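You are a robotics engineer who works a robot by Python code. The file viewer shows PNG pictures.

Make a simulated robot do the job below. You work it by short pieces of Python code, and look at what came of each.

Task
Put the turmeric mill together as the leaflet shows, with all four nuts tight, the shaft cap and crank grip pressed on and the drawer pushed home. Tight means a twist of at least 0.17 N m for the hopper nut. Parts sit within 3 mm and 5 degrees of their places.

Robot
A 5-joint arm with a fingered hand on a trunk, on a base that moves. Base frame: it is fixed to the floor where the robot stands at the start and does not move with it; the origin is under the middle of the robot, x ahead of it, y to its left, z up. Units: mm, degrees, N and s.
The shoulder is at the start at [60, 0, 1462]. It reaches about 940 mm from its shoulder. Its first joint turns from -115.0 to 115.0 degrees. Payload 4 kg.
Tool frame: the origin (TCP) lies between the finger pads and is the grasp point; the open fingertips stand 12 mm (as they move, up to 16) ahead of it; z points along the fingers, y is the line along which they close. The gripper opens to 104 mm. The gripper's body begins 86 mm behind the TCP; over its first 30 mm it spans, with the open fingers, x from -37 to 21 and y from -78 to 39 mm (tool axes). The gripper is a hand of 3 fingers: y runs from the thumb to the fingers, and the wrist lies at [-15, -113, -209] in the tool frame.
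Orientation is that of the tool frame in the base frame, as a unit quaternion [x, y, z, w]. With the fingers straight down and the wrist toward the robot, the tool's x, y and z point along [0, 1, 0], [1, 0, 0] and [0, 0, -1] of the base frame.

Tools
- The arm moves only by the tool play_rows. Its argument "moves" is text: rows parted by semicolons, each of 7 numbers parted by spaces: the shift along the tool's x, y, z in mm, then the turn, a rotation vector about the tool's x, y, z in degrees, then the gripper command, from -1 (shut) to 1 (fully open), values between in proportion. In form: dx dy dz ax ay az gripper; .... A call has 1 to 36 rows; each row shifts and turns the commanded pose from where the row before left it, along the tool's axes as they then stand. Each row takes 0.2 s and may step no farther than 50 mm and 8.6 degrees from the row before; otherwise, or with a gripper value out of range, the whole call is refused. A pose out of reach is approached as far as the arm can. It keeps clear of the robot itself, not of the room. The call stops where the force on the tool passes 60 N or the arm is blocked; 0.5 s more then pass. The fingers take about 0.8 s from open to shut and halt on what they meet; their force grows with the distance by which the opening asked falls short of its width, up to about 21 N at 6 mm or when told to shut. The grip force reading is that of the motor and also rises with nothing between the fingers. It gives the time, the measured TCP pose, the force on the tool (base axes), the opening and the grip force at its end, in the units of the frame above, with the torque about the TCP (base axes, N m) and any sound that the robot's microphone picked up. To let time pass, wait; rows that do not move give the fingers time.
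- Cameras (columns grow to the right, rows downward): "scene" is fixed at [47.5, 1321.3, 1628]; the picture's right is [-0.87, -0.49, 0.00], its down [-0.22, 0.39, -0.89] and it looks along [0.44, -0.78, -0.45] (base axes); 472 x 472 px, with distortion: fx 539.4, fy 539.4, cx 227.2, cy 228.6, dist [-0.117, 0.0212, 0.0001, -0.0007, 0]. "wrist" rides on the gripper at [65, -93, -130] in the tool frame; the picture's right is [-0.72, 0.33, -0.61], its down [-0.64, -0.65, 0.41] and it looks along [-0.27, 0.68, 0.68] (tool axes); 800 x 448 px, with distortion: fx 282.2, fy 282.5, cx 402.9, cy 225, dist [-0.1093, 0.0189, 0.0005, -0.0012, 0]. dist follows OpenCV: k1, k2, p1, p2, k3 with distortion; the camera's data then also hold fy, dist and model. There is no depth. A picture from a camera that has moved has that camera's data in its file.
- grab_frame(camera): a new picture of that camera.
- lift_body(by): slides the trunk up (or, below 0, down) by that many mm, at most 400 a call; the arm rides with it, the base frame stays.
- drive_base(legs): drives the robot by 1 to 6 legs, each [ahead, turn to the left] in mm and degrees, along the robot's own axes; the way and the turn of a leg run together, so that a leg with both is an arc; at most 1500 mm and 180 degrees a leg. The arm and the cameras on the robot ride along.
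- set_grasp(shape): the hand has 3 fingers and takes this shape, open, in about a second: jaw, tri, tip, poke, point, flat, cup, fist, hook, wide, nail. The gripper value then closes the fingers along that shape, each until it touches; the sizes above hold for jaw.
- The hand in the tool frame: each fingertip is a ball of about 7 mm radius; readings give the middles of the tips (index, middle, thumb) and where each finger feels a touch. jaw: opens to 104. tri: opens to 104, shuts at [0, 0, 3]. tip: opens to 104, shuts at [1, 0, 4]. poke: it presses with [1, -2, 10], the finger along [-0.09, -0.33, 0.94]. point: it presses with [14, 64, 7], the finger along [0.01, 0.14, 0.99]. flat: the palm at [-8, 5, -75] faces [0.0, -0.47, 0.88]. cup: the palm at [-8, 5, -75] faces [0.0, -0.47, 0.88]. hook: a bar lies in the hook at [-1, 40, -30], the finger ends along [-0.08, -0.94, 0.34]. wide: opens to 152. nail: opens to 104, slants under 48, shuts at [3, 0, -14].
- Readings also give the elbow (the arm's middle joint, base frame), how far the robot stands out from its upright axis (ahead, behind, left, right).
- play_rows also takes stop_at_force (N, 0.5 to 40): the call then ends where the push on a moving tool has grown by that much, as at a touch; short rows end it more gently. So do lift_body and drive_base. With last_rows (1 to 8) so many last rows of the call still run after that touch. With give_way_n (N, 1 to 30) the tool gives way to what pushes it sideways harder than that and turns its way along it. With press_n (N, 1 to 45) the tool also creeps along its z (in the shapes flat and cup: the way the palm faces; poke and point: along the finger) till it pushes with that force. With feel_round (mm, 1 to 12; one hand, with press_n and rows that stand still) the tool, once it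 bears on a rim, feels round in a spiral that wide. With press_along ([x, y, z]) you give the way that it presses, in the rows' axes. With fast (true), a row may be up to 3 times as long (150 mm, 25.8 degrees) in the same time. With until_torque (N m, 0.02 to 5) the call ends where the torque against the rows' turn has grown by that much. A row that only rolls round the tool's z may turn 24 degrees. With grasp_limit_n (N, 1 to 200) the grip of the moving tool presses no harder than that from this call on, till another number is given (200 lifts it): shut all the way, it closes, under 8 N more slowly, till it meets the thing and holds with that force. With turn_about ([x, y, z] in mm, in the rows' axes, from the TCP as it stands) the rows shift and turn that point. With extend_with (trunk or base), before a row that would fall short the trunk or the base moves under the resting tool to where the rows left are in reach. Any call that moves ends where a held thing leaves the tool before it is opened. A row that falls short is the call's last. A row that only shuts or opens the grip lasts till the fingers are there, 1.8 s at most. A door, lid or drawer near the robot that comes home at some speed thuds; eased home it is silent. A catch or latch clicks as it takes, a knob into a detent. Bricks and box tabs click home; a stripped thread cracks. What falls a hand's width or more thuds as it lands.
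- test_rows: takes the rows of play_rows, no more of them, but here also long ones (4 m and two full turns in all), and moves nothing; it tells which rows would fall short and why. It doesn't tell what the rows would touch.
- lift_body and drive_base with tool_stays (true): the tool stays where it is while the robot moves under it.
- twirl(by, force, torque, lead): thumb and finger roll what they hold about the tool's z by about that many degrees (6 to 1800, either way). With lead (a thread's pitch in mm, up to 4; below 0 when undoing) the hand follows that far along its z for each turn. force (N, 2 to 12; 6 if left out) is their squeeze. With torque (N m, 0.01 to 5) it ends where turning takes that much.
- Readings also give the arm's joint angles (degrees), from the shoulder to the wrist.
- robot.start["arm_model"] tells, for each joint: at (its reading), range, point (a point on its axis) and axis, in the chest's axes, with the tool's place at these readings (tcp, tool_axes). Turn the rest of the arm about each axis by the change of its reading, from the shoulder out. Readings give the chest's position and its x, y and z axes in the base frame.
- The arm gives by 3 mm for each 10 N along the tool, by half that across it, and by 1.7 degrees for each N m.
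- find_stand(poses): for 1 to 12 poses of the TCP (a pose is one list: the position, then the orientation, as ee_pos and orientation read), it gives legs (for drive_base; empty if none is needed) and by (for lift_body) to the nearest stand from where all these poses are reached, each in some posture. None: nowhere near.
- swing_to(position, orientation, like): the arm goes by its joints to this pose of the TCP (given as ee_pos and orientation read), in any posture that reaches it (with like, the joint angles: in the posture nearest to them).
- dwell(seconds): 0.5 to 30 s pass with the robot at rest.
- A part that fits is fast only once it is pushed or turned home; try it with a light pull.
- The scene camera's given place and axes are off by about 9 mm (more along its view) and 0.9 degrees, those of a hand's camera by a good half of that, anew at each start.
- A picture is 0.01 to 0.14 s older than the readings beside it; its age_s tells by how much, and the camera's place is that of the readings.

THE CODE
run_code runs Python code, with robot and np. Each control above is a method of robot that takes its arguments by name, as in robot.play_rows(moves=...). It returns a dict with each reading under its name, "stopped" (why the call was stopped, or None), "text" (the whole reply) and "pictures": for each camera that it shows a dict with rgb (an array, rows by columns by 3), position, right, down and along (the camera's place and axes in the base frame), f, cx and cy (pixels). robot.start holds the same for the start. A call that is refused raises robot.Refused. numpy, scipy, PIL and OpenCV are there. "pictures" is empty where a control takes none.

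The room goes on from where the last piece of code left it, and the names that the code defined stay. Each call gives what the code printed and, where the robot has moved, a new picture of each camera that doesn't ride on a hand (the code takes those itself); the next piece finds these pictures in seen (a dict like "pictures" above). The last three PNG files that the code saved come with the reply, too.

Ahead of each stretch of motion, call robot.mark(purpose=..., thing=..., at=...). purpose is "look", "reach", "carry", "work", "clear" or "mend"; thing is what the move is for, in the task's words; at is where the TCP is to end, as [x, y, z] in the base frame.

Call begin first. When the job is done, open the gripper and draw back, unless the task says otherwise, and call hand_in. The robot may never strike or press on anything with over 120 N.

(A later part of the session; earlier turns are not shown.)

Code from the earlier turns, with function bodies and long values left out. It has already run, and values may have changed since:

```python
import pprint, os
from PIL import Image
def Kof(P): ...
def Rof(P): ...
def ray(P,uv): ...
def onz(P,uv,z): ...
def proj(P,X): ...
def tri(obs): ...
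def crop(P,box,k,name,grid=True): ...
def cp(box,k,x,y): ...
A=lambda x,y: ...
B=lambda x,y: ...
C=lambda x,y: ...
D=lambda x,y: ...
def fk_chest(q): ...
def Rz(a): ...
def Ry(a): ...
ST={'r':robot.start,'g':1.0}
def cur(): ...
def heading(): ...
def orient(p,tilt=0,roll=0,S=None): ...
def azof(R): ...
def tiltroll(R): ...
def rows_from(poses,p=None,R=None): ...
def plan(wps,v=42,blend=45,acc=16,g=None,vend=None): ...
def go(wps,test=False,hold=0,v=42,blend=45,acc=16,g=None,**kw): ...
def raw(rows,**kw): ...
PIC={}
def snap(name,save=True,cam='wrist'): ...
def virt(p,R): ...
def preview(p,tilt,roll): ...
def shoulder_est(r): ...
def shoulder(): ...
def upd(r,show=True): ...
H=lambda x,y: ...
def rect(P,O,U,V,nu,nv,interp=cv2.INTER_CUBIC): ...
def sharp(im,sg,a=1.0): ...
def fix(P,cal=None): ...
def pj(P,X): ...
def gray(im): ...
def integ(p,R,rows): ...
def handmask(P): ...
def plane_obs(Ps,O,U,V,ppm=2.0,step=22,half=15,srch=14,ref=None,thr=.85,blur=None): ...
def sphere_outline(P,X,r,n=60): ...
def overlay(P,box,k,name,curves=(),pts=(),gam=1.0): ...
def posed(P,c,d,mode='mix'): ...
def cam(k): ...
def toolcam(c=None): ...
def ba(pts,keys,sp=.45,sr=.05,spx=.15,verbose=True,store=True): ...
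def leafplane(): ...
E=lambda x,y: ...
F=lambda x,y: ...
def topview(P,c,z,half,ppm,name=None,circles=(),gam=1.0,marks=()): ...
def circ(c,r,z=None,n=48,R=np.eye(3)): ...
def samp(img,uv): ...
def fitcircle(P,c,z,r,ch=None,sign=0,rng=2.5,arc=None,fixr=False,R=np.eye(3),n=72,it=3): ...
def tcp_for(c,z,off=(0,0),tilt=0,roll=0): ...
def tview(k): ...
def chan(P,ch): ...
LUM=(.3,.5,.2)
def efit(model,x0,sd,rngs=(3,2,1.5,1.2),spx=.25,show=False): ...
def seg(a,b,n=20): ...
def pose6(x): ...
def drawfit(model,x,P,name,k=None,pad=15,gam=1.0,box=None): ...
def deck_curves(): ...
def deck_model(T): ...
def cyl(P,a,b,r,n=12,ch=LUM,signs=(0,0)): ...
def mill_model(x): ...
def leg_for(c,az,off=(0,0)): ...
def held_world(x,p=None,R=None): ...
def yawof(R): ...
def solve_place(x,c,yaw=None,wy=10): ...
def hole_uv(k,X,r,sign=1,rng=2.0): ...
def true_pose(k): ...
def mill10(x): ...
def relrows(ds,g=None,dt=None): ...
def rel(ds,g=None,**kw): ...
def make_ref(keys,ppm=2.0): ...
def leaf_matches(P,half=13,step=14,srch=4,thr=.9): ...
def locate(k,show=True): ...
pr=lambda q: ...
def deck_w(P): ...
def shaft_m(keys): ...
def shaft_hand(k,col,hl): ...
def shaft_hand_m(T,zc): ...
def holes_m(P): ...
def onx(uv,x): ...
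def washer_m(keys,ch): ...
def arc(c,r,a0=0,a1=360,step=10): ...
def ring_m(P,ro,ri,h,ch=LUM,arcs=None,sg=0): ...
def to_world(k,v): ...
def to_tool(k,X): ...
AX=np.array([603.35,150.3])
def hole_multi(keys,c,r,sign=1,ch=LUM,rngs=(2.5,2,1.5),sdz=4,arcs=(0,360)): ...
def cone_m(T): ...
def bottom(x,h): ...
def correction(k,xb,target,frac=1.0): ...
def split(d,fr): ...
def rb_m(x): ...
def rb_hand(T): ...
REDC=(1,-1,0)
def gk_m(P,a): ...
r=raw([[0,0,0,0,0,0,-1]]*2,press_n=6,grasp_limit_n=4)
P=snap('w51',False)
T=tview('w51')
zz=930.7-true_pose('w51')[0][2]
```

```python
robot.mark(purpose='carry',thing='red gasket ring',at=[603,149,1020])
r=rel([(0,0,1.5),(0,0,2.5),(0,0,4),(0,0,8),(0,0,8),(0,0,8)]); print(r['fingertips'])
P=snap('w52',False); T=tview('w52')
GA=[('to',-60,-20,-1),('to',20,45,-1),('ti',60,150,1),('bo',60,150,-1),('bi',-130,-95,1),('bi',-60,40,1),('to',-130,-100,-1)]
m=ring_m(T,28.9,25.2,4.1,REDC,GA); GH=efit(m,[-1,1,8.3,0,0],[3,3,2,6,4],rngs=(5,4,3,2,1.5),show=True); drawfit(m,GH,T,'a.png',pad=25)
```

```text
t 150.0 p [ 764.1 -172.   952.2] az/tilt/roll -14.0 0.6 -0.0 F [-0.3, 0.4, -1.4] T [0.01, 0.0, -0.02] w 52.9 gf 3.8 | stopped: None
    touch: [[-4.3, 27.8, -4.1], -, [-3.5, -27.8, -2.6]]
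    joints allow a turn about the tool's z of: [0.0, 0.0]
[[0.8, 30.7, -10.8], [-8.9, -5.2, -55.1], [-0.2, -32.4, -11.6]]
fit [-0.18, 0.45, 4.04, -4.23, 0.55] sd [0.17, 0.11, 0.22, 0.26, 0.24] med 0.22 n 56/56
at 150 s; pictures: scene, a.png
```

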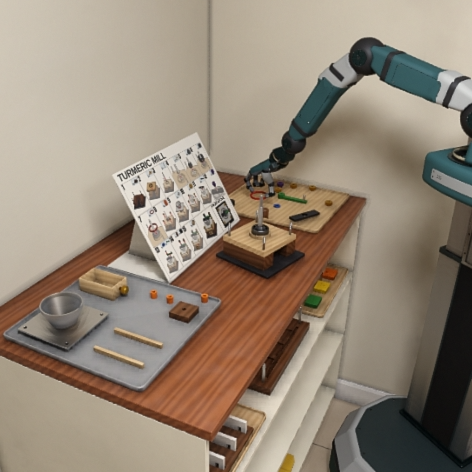

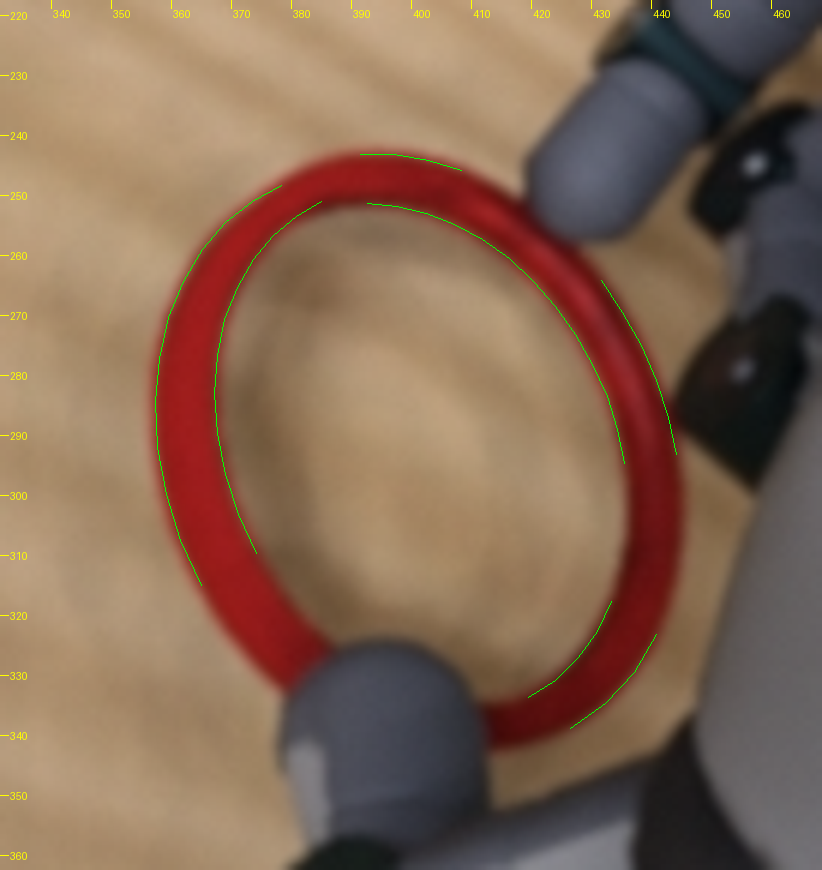

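```python
r=rel([(-1,.5,3),(-3,1.5,6),(-4,2,7),(-4,2,6),(-2,1,3),(0,0,0)]); print(r['fingertips'])
P=snap('w53',False); T=tview('w53')
m=ring_m(T,28.9,25.2,4.1,REDC,GA); GH=efit(m,GH,[3,3,2,6,4],rngs=(4,3,2,1.5),show=True); drawfit(m,GH,T,'a.png',pad=25)
```

```text
t 151.3 p [ 751.2 -164.3  978.1] az/tilt/roll -13.7 0.4 -0.3 F [-0.5, -0.3, -0.1] T [0.05, 0.01, 0.01] w 52.9 gf 3.5 | stopped: None
    touch: [[-4.2, 28.0, -4.3], -, [-3.2, -28.3, -2.6]]
    joints allow a turn about the tool's z of: [0.0, 0.0]
[[0.8, 30.7, -10.8], [-8.9, -5.2, -55.1], [-0.1, -32.4, -12.0]]
fit [-0.07, 0.67, 4.56, -3.87, 0.68] sd [0.17, 0.11, 0.22, 0.26, 0.22] med 0.20 n 56/56
at 151 s; pictures: scene, a.png
```

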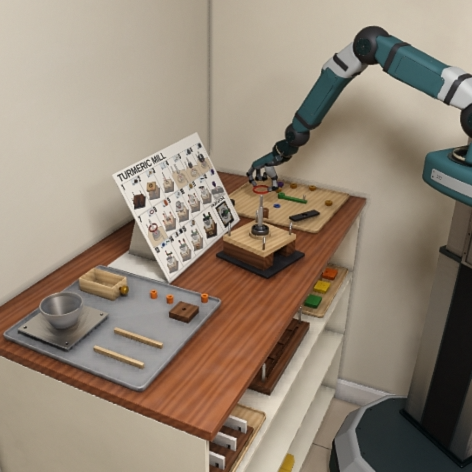

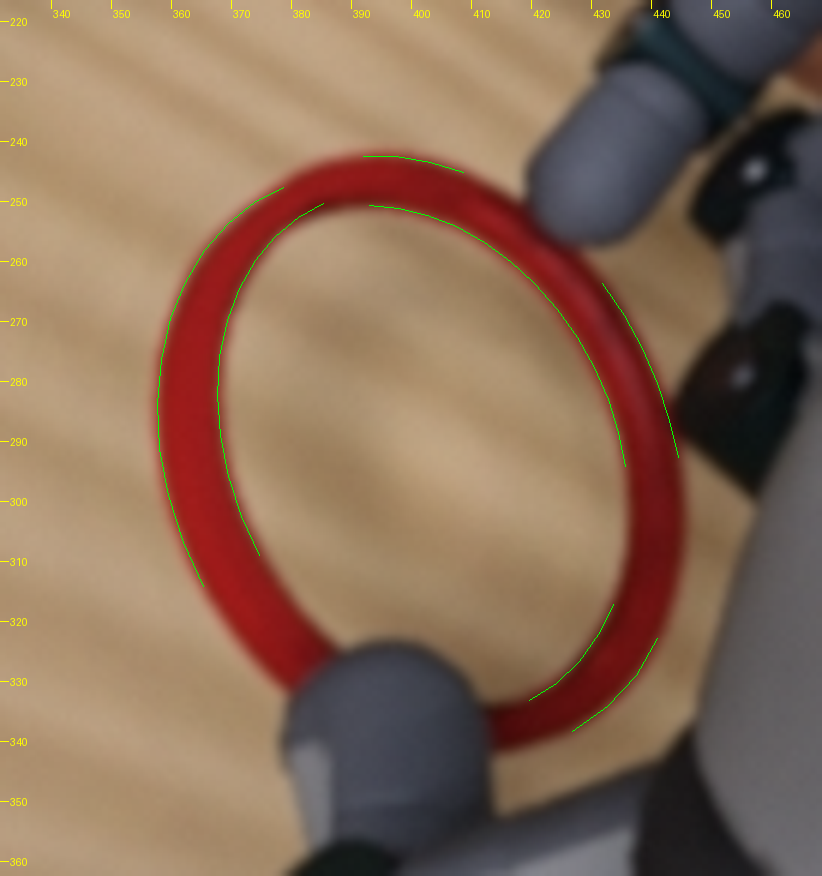

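```python
xg=np.array([*GH[:5],0]); v,e=solve_place(xg,np.array([*AX,1066])); print(v,e)
r=go([(715,-125,1080,0,2),(v[0]+12,v[1]-35,1128,v[3],v[4]),(v[0],v[1],1122,v[3],v[4]),v],v=28,acc=7,blend=20,hold=1); print(r['fingertips'])
P=snap('w54',False); locate('w54'); T=tview('w54'); m=ring_m(T,28.9,25.2,4.1,REDC,GA[:4]+GA[5:6]); GH=efit(m,GH,[3,3,.7,6,4],rngs=(3,2,1.5),show=True); print(to_world('w54',GH))
Pw=cam('w54'); f=fitcircle(Pw,AX,1006.3,20.3,sign=1,arc=[(60,190)],fixr=True); print(f)
overlay(P,(310,220,490,370),6,'a.png',[pj(T,X) for _,X,_,_ in m(GH)]+[(pj(Pw,circ(AX,4,1101)),1),(pj(Pw,circ(AX,24,1006)),1)],gam=.7)
```

```text
[ 603.55  149.98 1061.41    0.85    6.31] [-0. -0.  0.]
t 156.1 p [ 604.1  150.1 1061.4] az/tilt/roll 17.8 0.9 6.4 F [-0.6, -0.5, -0.5] T [-0.02, 0.0, 0.0] w 52.9 gf 4.3 | stopped: None
    touch: [[-4.0, 28.2, -3.8], -, [-2.6, -27.9, -3.1]]
    joints allow a turn about the tool's z of: [0.0, 0.0]
[[0.8, 30.7, -10.8], [-8.9, -5.2, -55.1], [1.1, -32.3, -12.7]]
leaflet 285 med 0.03 d [-0.17, -0.05, 0.05, 0.07, 0.02, 0.02] TCP [ 604.23  150.3  1061.61]
fit [-1.31, 1.27, 4.81, -10.82, -0.42] sd [0.38, 0.18, 0.52, 0.39, 0.4] med 0.22 n 38/47
[ 602.69  150.91 1066.48]
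[601.59 149.97  20.3    0.29  23.  ]
at 156 s; pictures: scene, a.png
```

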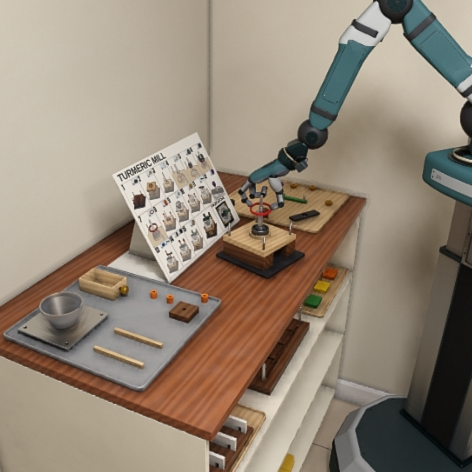

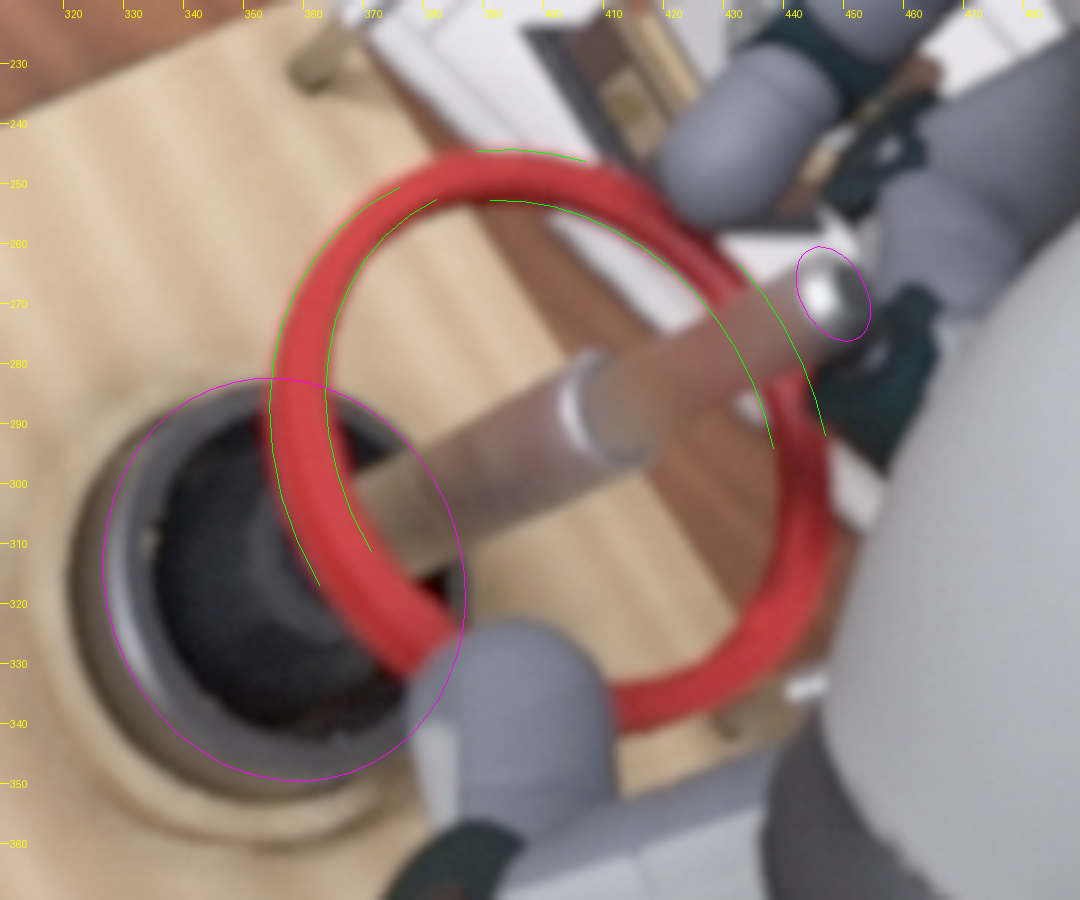

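```python
GH0=GH.copy(); GH0[:2]=(GH[:2]+np.array([-.3,.9]))/2
d=correction('w54',GH0,[*AX,1036]); print(d)
r=rel(split(d,(.1,.2,.25,.2,.15,.1)),stop_at_force=2.5)
P=snap('w55',False); locate('w55'); T=tview('w55'); m=ring_m(T,28.9,25.2,4.1,REDC,[('to',20,45,-1),('ti',50,150,1),('bo',60,150,-1),('bi',-130,-95,1),('bi',0,40,1),('to',-130,-100,-1)]); GH=efit(m,GH,[3,3,.7,6,4],rngs=(3,2,1.5),show=True); print(to_world('w55',GH),np.degrees(held_world([*GH,0],*true_pose('w55'))[1][:2,2]))
Pw=cam('w55')
overlay(P,(310,220,510,370),6,'a.png',[pj(T,X) for _,X,_,_ in m(GH)]+[(pj(Pw,circ(AX,4,1101)),1),(pj(Pw,circ(AX,24,1006)),1)],gam=.7)
```

```text
[ -0.11  -0.12 -30.54   0.05  11.23]
t 158.0 p [ 604.3  150.  1032.8] az/tilt/roll 17.0 0.9 17.8 F [0.0, -0.1, 0.1] T [0.02, 0.0, 0.01] w 52.9 gf 4.1 | stopped: None
    touch: [[-3.6, 28.2, -3.7], -, [-3.0, -27.6, -2.9]]
    joints allow a turn about the tool's z of: [0.0, 0.0]
leaflet 288 med 0.03 d [0.03, -0.74, -0.62, -0.03, 0.02, 0.07] TCP [ 603.53  149.81 1031.08]
fit [-0.39, 0.76, 3.19, -14.28, -1.92] sd [0.21, 0.1, 0.24, 0.74, 0.38] med 0.19 n 34/44
[ 603.16  149.94 1034.37] [-1.6   3.29]
at 158 s; pictures: scene, a.png
```

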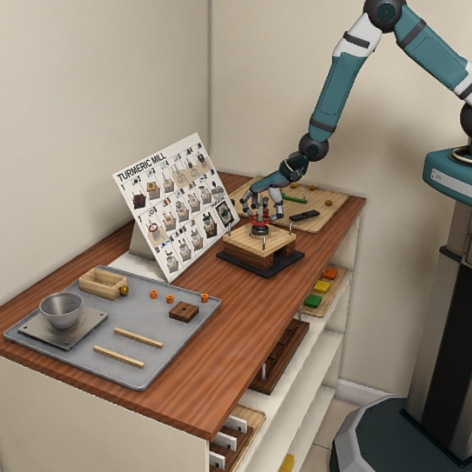

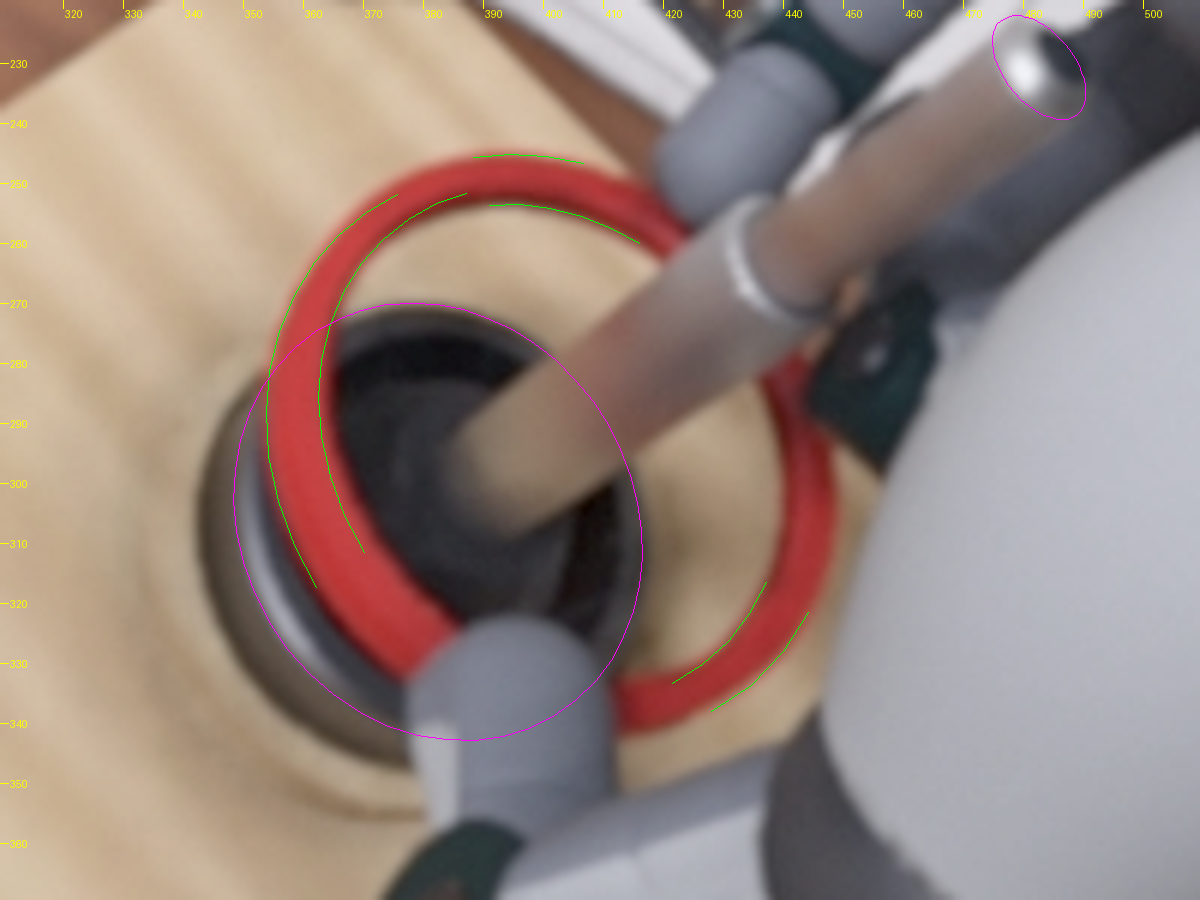

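```python
r=rel([(.1,.2,-4,.3,2),(.1,.15,-5,.3,2),(0,0,-4)]+[(0,0,-2)]*10,stop_at_force=2)
P=snap('w56',False); locate('w56'); T=tview('w56'); m=ring_m(T,28.9,25.2,4.1,REDC,[('to',20,45,-1),('ti',50,150,1),('bo',60,150,-1),('bi',-130,-95,1),('bi',0,40,1),('to',-130,-100,-1)]); GH=efit(m,GH,[3,3,.7,6,4],rngs=(3,2,1.5),show=True); print(to_world('w56',GH),np.degrees(held_world([*GH,0],*true_pose('w56'))[1][:2,2]))
Pw=cam('w56')
overlay(P,(320,200,530,370),6,'a.png',[(pj(Pw,circ(AX,4,1101)),1),(pj(Pw,circ(AX,24,1006)),1)],gam=.7)
```

```text
t 161.0 p [603.6 150.1 998.4] az/tilt/roll 16.7 1.7 21.5 F [0.4, 0.4, -0.7] T [-0.01, 0.0, 0.03] w 52.8 gf 3.9 | stopped: None
    touch: [[-4.1, 28.3, -4.2], -, [-2.3, -28.5, -4.2]]
    joints allow a turn about the tool's z of: [0.0, 0.0]
leaflet 259 med 0.03 d [0.15, -0.81, 0.68, 0.09, -0.02, 0.02] TCP [603.61 149.81 998.63]
fit [0.19, 1.03, 4.53, -15.73, 1.27] sd [0.16, 0.1, 0.21, 0.76, 0.42] med 0.19 n 34/44
[ 603.82  149.76 1003.27] [1.57 2.27]
at 161 s; pictures: scene, a.png
```

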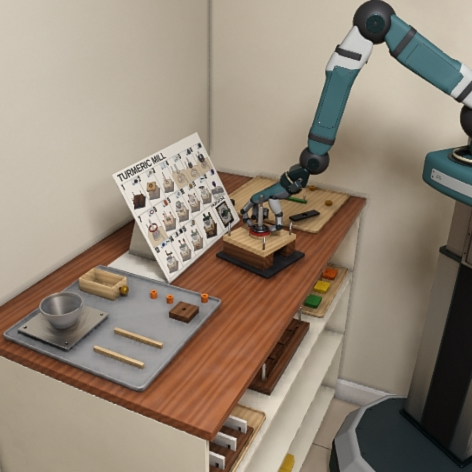

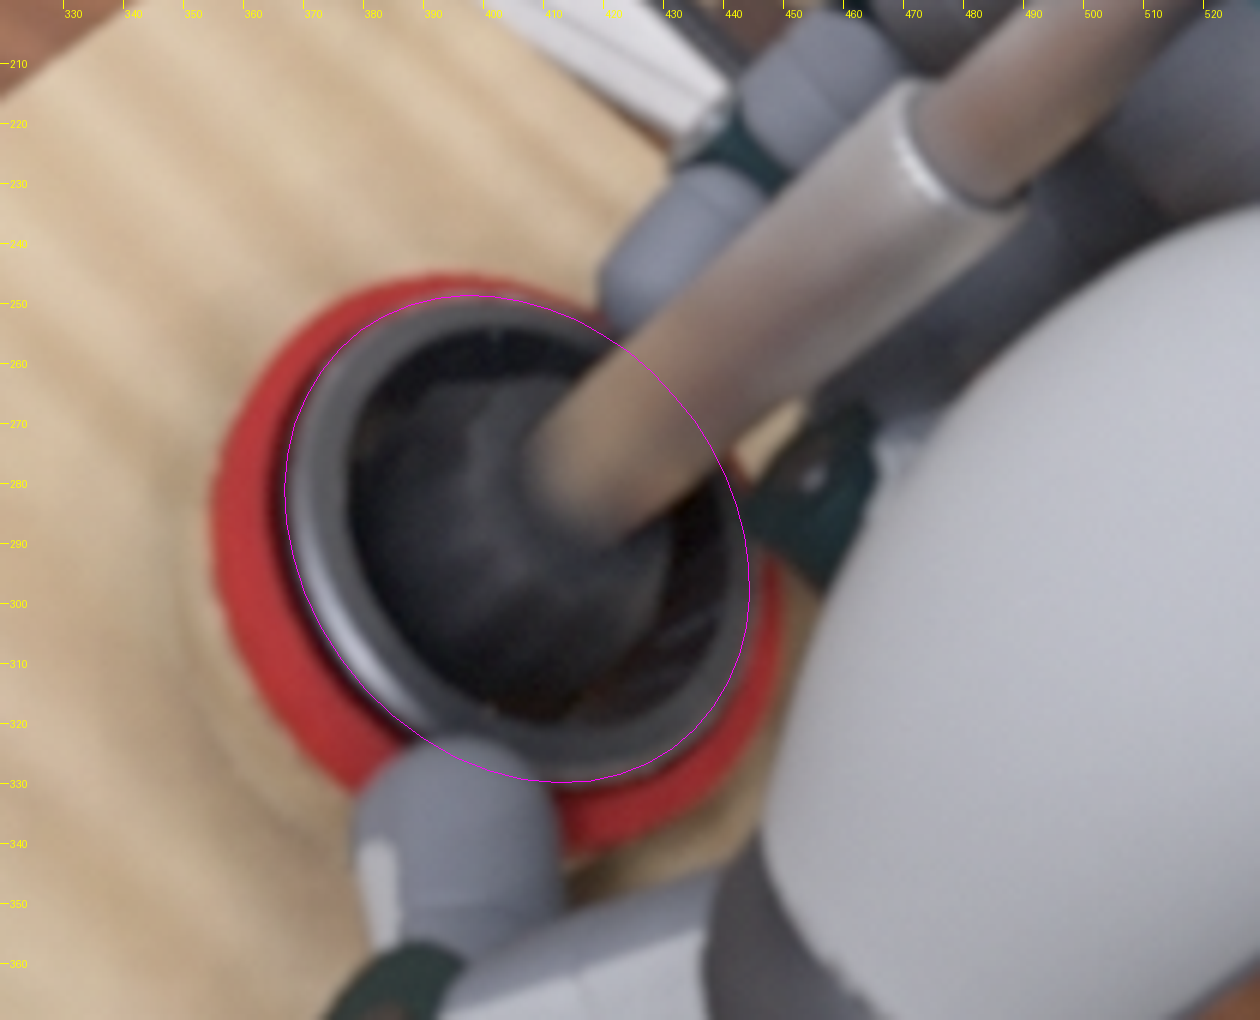

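```python
r=rel([(0,0,-1.5),(0,0,-1.5)],stop_at_force=2)
robot.mark(purpose='clear',thing='red gasket ring',at=[603,150,1125])
r=rel([(0,0,0,0,0,.08),(0,0,2,0,0,.15),(0,0,8),(0,0,20),(0,0,30,0,-3),(0,0,32,0,-5),(0,0,24,0,-5),(0,0,10,0,-3)])
P=snap('w57'); locate('w57')
Pw=cam('w57'); overlay(P,(280,270,410,380),9,'a.png',[(pj(Pw,circ(AX,4,1101)),1),(pj(Pw,circ(AX,28.9,999.7)),0)])
Sx=snap('s57',False,'scene'); crop(Sx,(215,190,305,280),11,'b.png')
Sc=cam('s20')
for z in (60,120,180): print(z,[np.linalg.norm(onz(Sc,uv,z)[:2]-[79,-15]).round() for uv in [(328.3,460),(338,431),(326,470)]],[onz(Sc,uv,z)[:2] for uv in [(328.3,460),(338,431)]])
for uv in [(334,397),(312,443),(302,466)]: print('plinth',onz(cam('s0'),uv,0))
SP={}
for k,o in {'sp1':{'w3':F(796,713),'w9':H(605,373),'w15':H(810,629),'w17':H(732,674),'w20':H(390,165)},'sp2':{'w3':F(633,791),'w9':H(541,395),'w20':H(322,184)},'sp3':{'w3':H(215,608),'w15':H(666,818),'w17':H(648,821),'w20':H(247,277)},'sp4':{'w3':F(1106,624),'w9':H(734,353),'w5':H(1000,857),'w20':H(526,151)}}.items():
    SP[k],e=tri([(cam(c),uv) for c,uv in o.items()]); print(k,SP[k],e)
```

```text
t 162.1 p [602.8 149.7 997.9] az/tilt/roll 17.0 1.8 21.7 F [1.2, -0.3, 0.0] T [0.02, -0.02, 0.0] w 52.7 gf 3.7 | stopped: stopped in row 2: the force on the tool changed by as much as was asked; the commanded pose now lies on the row's line, as far along as the tool got
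    touch: [[-2.4, 27.5, -3.4], -, [-2.7, -28.1, -3.1]]
    joints allow a turn about the tool's z of: [0.0, 0.0]
    stopped in row 2: the force on the tool changed by as much as was asked; the commanded pose now lies on the row's line, as far along as the tool got
t 164.2 p [ 603.7  149.8 1124.9] az/tilt/roll 17.8 1.6 5.6 F [0.6, -0.2, 0.3] T [0.03, -0.04, 0.01] w 59.5 gf 0.2 | stopped: None
    joints allow a turn about the tool's z of: [0.0, 0.0]
leaflet 316 med 0.04 d [0.18, -0.15, -0.22, 0.02, 0.01, 0.03] TCP [ 603.56  149.76 1123.82]
60 [np.float64(292.0), np.float64(349.0), np.float64(285.0)] [array([370.5 , -29.08]), array([ 386.51, -179.04])]
120 [np.float64(282.0), np.float64(313.0), np.float64(283.0)] [array([358.32,  22.71]), array([ 373.72, -121.53])]
180 [np.float64(282.0), np.float64(286.0), np.float64(291.0)] [array([346.14,  74.51]), array([360.93, -64.01])]
plinth [ 479.11 -412.5     0.  ]
plinth [ 467.46 -128.68    0.  ]
plinth [458.65  -7.34   0.  ]
sp1 [713.78 465.15 942.71] [8.7, 6.4, 8.0, 30.3, 8.3]
sp2 [680.4  466.18 939.11] [0.2, 0.1, 0.1]
sp3 [612.44 420.46 940.23] [0.2, 0.3, 0.2, 0.1]
sp4 [788.5  442.42 953.98] [19.5, 18.4, 55.0, 18.8]
at 164 s; pictures: scene, w57.png, a.png, b.png
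```

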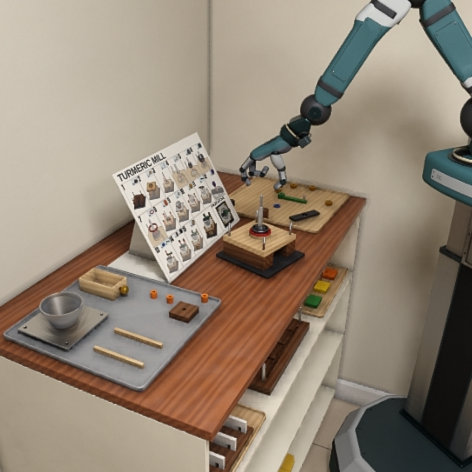

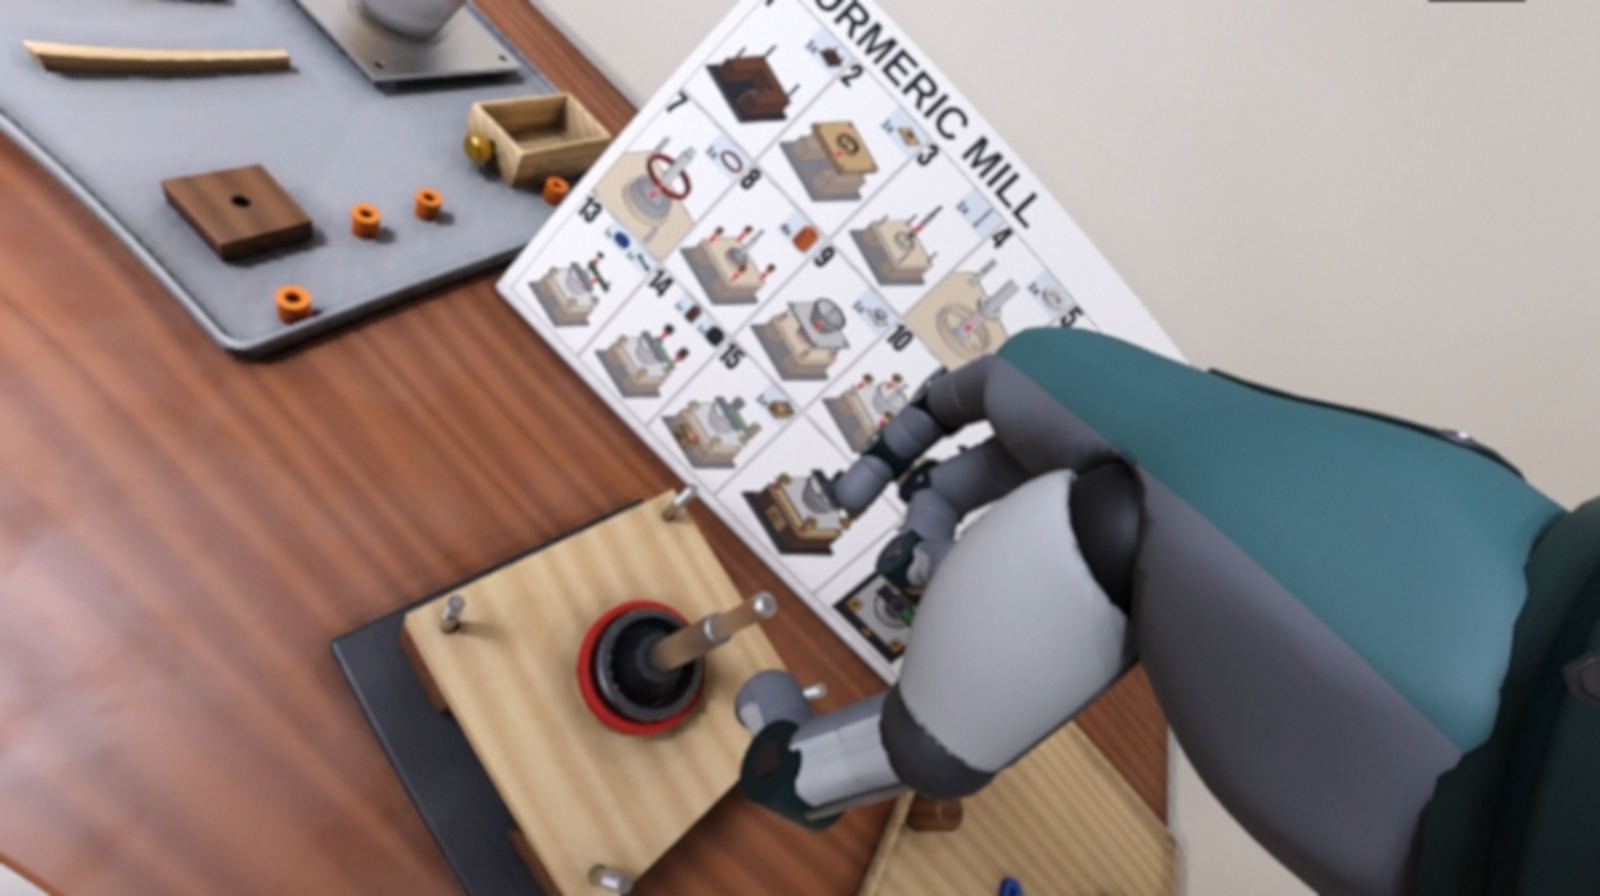

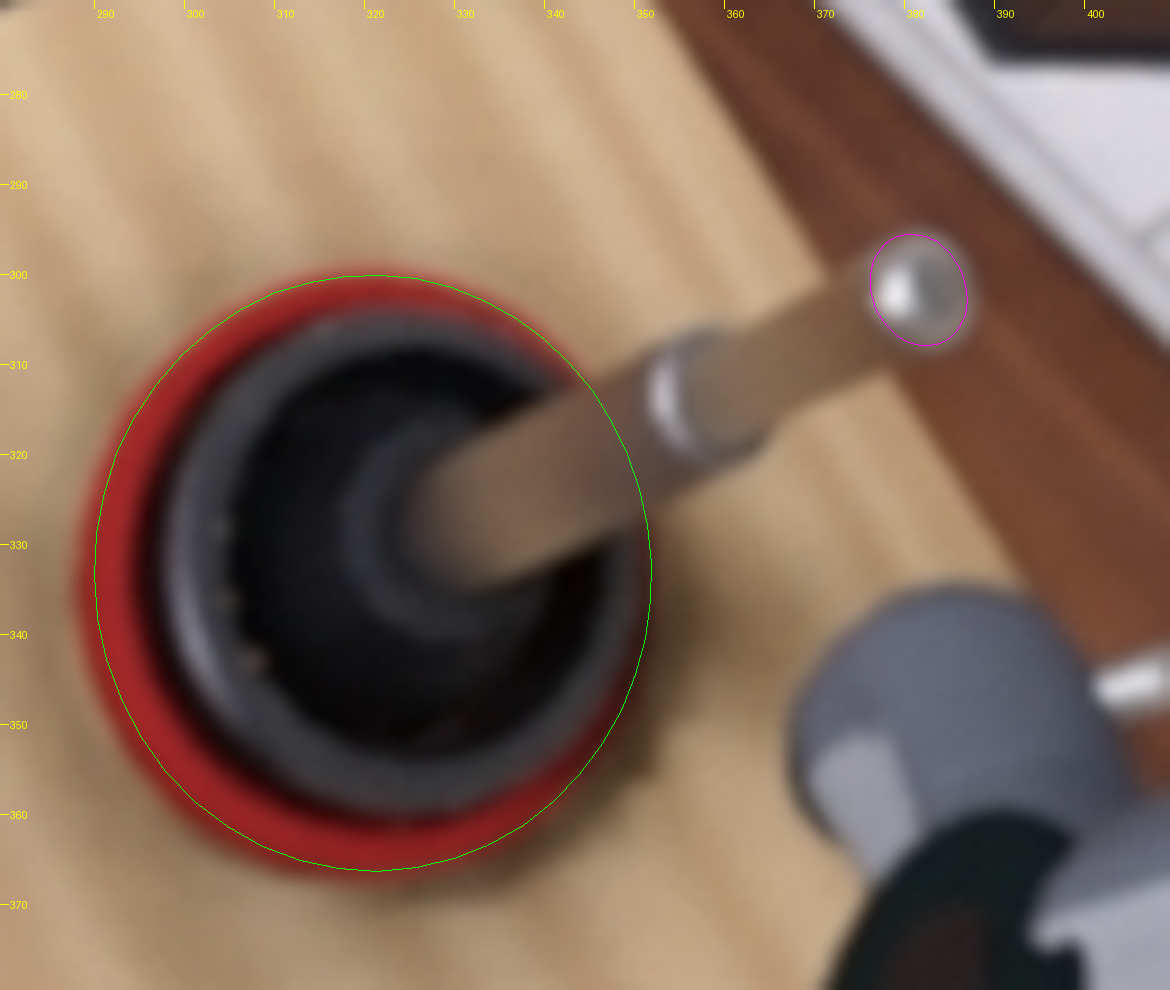

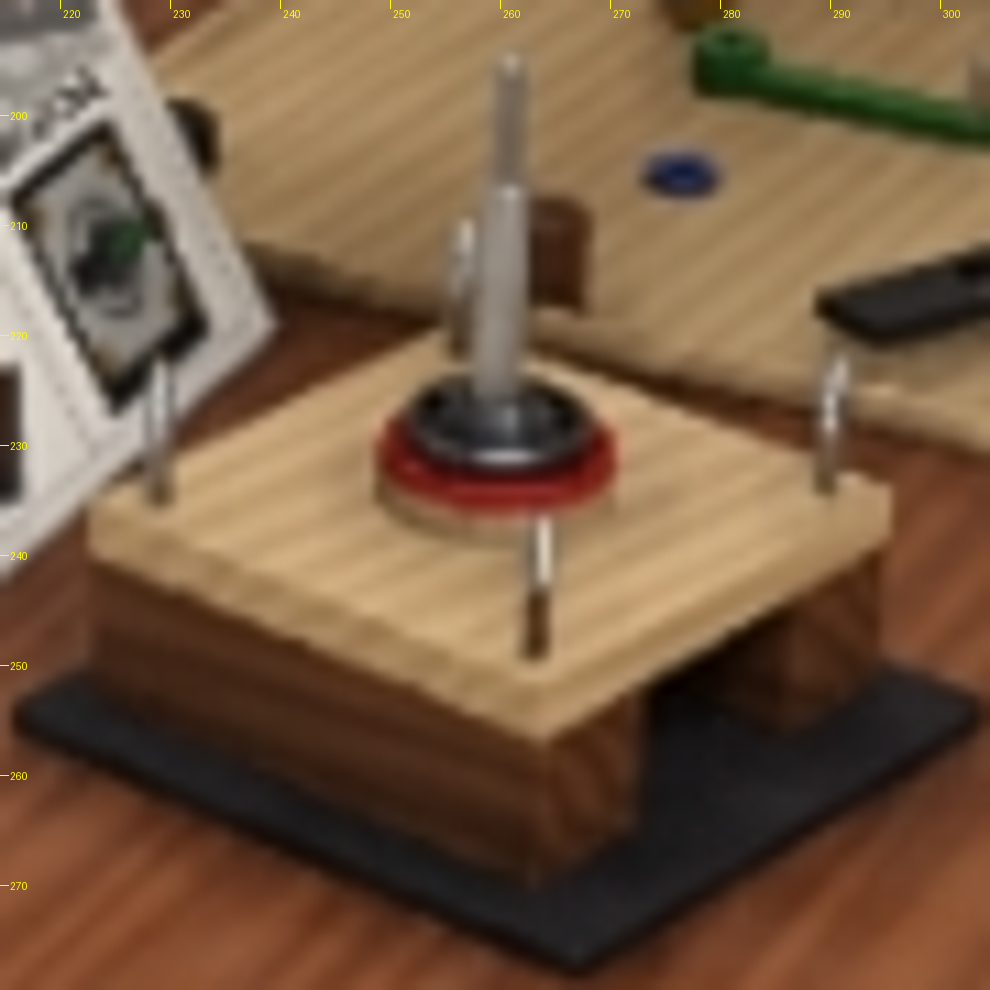

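```python
for k,o in {'sp1':{'w3':F(796,713),'w9':H(605,373),'w15':H(810,629),'w20':H(390,165)},'sp2':{'w3':F(633,791),'w9':H(541,395),'w20':H(322,184),'w17':H(732,674),'w5':H(1000,857)},'sp4':{'w3':F(1106,624),'w9':H(734,353),'w20':H(526,151),'w57':H(559,186)}}.items():
    SP[k],e=tri([(cam(c),uv) for c,uv in o.items()]); print(k,SP[k],e)
# studs: threaded part against the deck, in several located pictures
MC=np.array([603.35,150.35]); STUD={n:MC+(Rz(-11.95)@[58*a,58*b,0])[:2] for n,(a,b) in {'FL':(-1,1),'FR':(-1,-1),'BL':(1,1),'BR':(1,-1)}.items()}
ims=[]
for n,ks in {'FL':['w13','w14','w41'],'FR':['w18','w41','w57'],'BL':['w2','w13','w41']}.items():
    row=[]
    for k in ks:
        Pw=cam(k); c=pj(Pw,np.array([*STUD[n],1015])); im=overlay(PIC[k],(c[0]-20,min(c[1]-20,407),c[0]-20+40.5,min(c[1]+20.5,447.5)),8,'t.png',[pj(Pw,circ(STUD[n],3,1022))]+[(pj(Pw,X),1) for _,X,_,_ in cyl(Pw,[*STUD[n],1005],[*STUD[n],1021],3)])
        row.append(np.array(im.resize((320,320))))
    ims.append(np.hstack(row))
Image.fromarray(np.vstack(ims)).save('a.png'); os.remove('t.png')
topview(cam('w3'),(810,450),940,70,7,'b.png',[(*SP['sp4'][:2],8)])
print(STUD)
```

```text
sp1 [724.44 468.4  940.44] [0.5, 1.3, 0.3, 0.7]
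sp2 [688.71 469.79 938.78] [7.7, 7.6, 7.2, 9.1, 30.4]
sp4 [831.08 459.64 937.11] [1.2, 0.1, 0.3, 1.0]
{'FL': array([558.62, 219.1 ]), 'FR': array([534.6 , 105.62]), 'BL': array([672.1 , 195.08]), 'BR': array([648.08,  81.6 ])}
at 164 s; pictures: a.png, b.png
```

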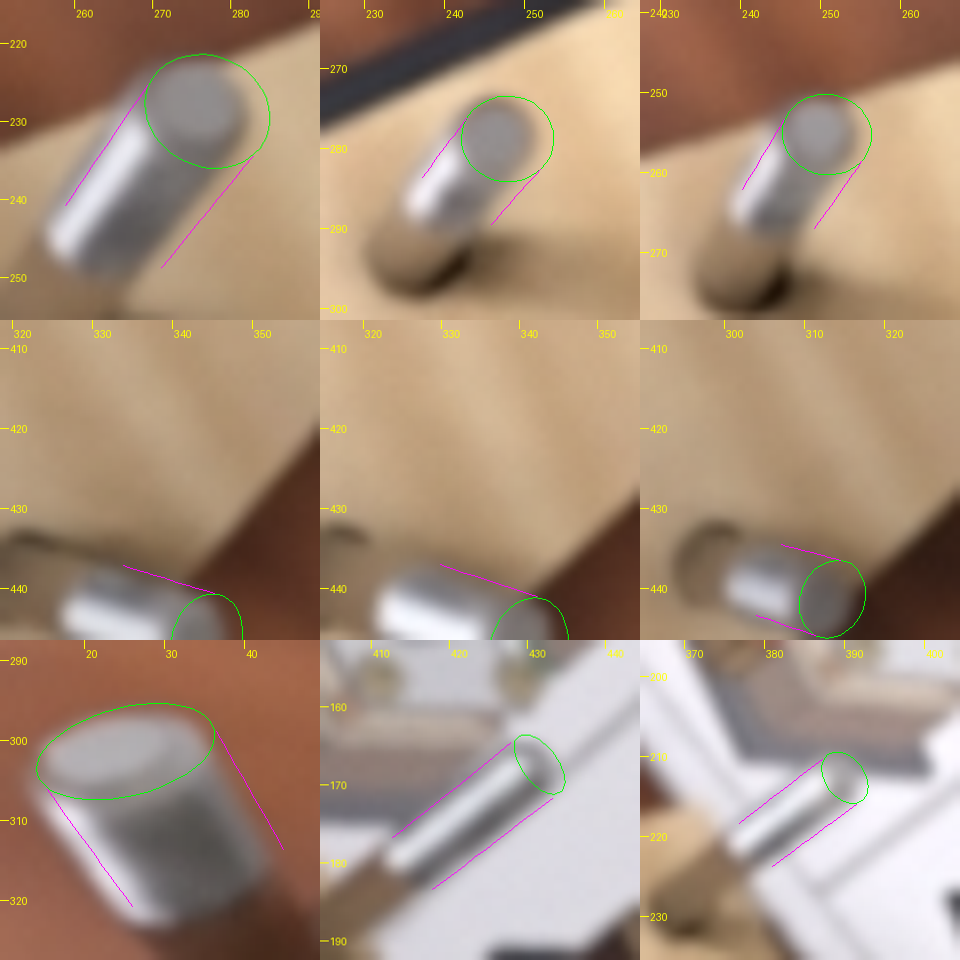

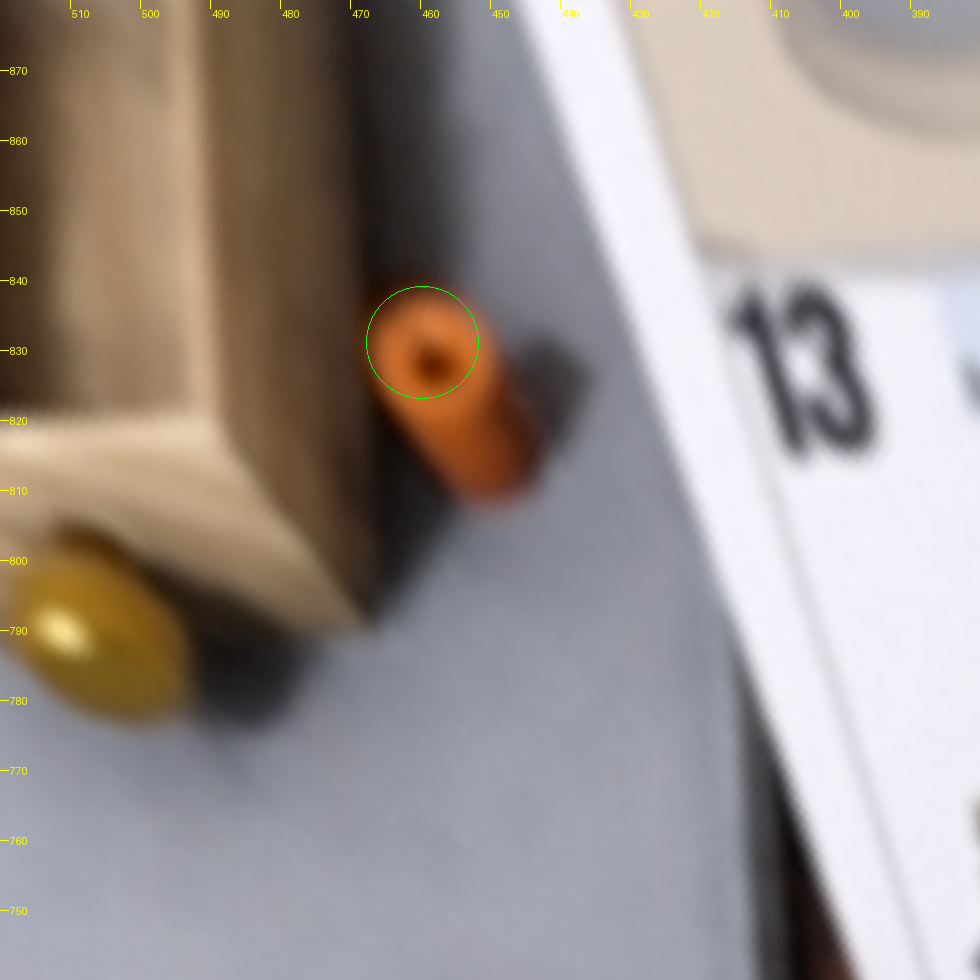

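```python
SP['sp2']=np.array([680.4,466.1,939.8]); SP['sp4']=onz(cam('w3'),F(1106,624),940)+[1.5,1,0]; print(SP['sp4'])
robot.mark(purpose='reach',thing='orange spacer',at=[612,420,940])
h=heading(); c=shoulder()[:2]-60*np.array([np.cos(np.radians(h)),np.sin(np.radians(h))]); d=np.array([85,348])-c; a=np.degrees(np.arctan2(d[1],d[0])); print(c,a,np.linalg.norm(d))
r=upd(robot.drive_base(legs=[[0,a-h],[float(np.linalg.norm(d))+5,0],[0,72-a]])); print(r['robot x, y, heading'],shoulder(),heading())
r=upd(robot.set_grasp(shape='tip')); ST['g']=1
P=snap('w58')
```

```text
[828.62 459.17 940.  ]
[ 84.57 -77.05] 89.94239203274681 425.0455779786768
t 169.7 p [ 527.   702.7 1122.9] az/tilt/roll 32.3 1.5 5.6 F [-0.4, 0.3, -0.2] T [-0.01, 0.01, 0.01] w 59.5 gf 0.0 | stopped: None
[84.5, 353.3, 72.5] [ 100.73  409.88 1342.93] 72.42209543566369
t 170.6 p [ 526.8  702.8 1123. ] az/tilt/roll 32.5 1.7 5.5 F [-0.2, 0.1, 0.1] T [-0.01, 0.01, -0.01] w 90.0 gf 0.0 | stopped: None
at 171 s; pictures: scene, w58.png
```

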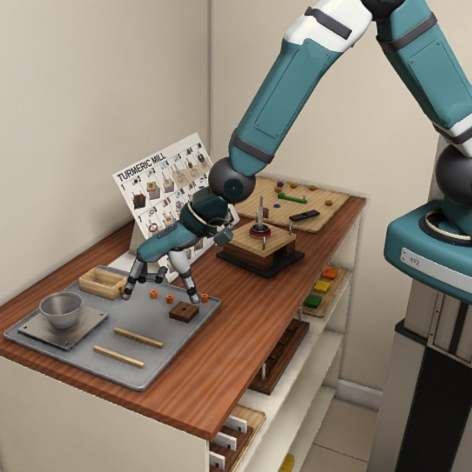

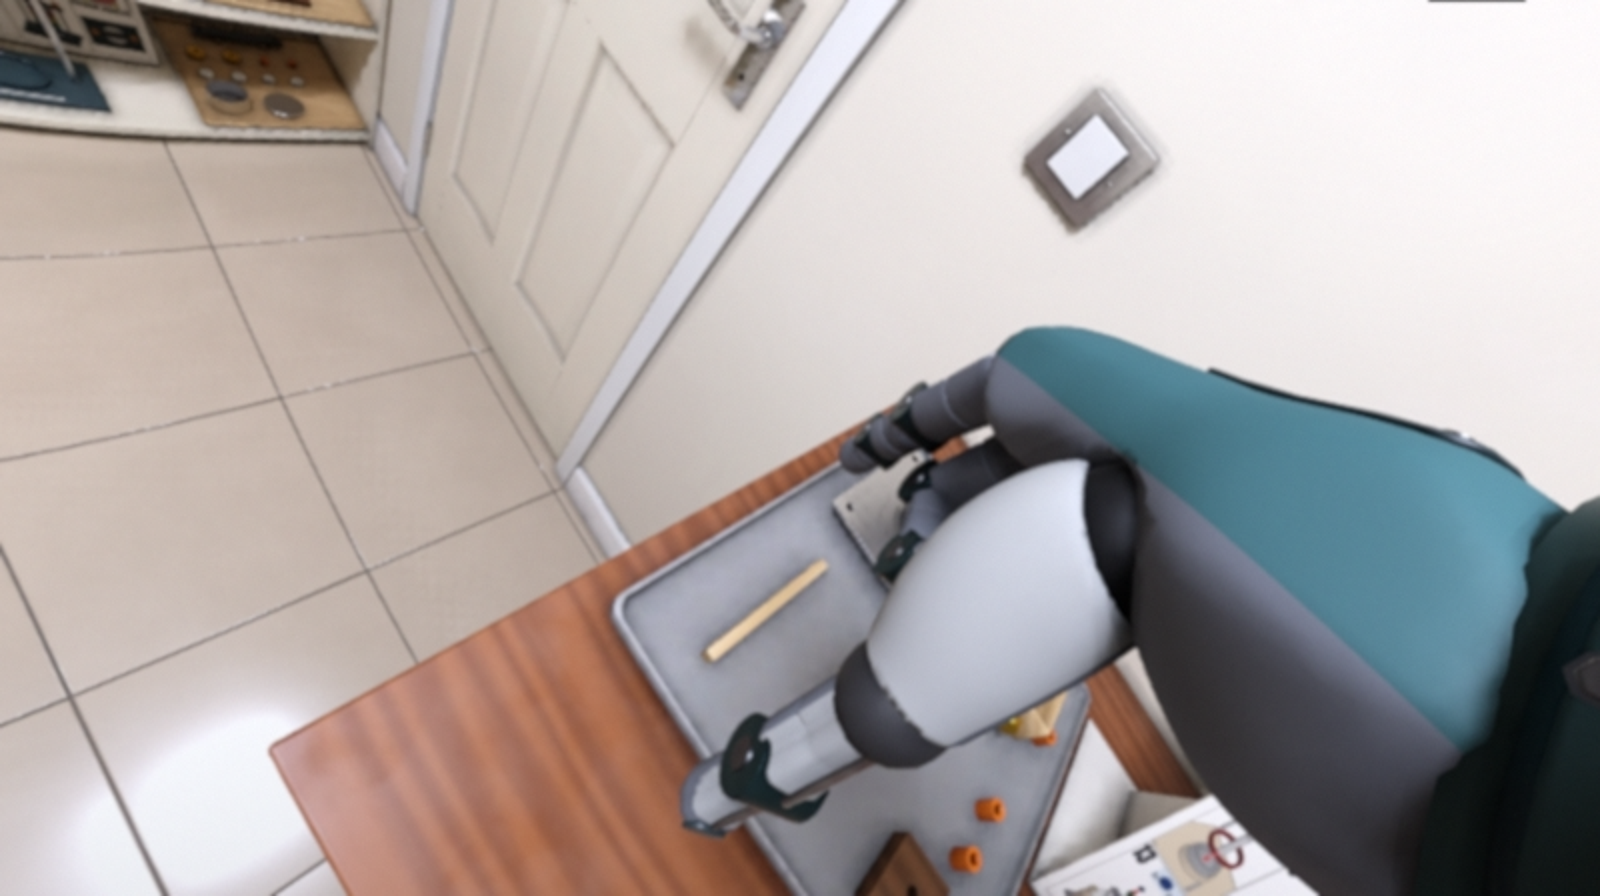

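```python
t=tcp_for(SP['sp3'],968,(1,-.3))
r=go([(t[0]-8,t[1]+30,1005,0,0,-.42),(t[0],t[1],968,0,0,-.44)],v=46,blend=40); print(r['fingertips'])
P=snap('w59'); locate('w59')
ORG=(1,0,-1)
def sp_m(P,az):
    def m(x):
        c=np.array(x[:3]); a=np.degrees(np.arctan2(c[1]-P['position'][1],c[0]-P['position'][0])) if az is None else az
        return [(P,arc(c,x[3],a-80,a+80,10),-1,ORG),(P,arc(c-[0,0,x[5]],x[3],a+110,a+250,10),-1,ORG),(P,arc(c,x[4],0,360,20),1,LUM)]+cyl(P,c-[0,0,x[5]-2],c-[0,0,2],x[3],8,ORG)
    return m
Pw=cam('w59'); x=efit(sp_m(Pw,None),[*SP['sp3'][:2],940.3,8,3.5,14],[3,3,.3,1,1,1],rngs=(4,3,2,1.5),show=True); drawfit(sp_m(Pw,None),x,Pw,'a.png'); SPX=x
```

```text
t 173.6 p [611.2 419.4 968.5] az/tilt/roll -0.6 -0.2 -0.0 F [-0.6, -0.2, -0.9] T [-0.01, 0.04, -0.03] w 29.9 gf 0.1 | stopped: None
    joints allow a turn about the tool's z of: [0.0, 0.0]
[[0.7, 18.2, 3.3], [-9.1, -3.7, -48.2], [-0.2, -22.0, 2.0]]
leaflet 132 med 0.04 d [0.76, -0.31, -0.09, 0.02, 0.04, 0.05] TCP [611.63 419.4  967.8 ]
fit [612.89, 419.72, 940.32, 7.84, 3.59, 15.37] sd [0.18, 0.15, 0.3, 0.05, 0.07, 0.23] med 0.23 n 67/67
at 174 s; pictures: scene, w59.png, a.png
```

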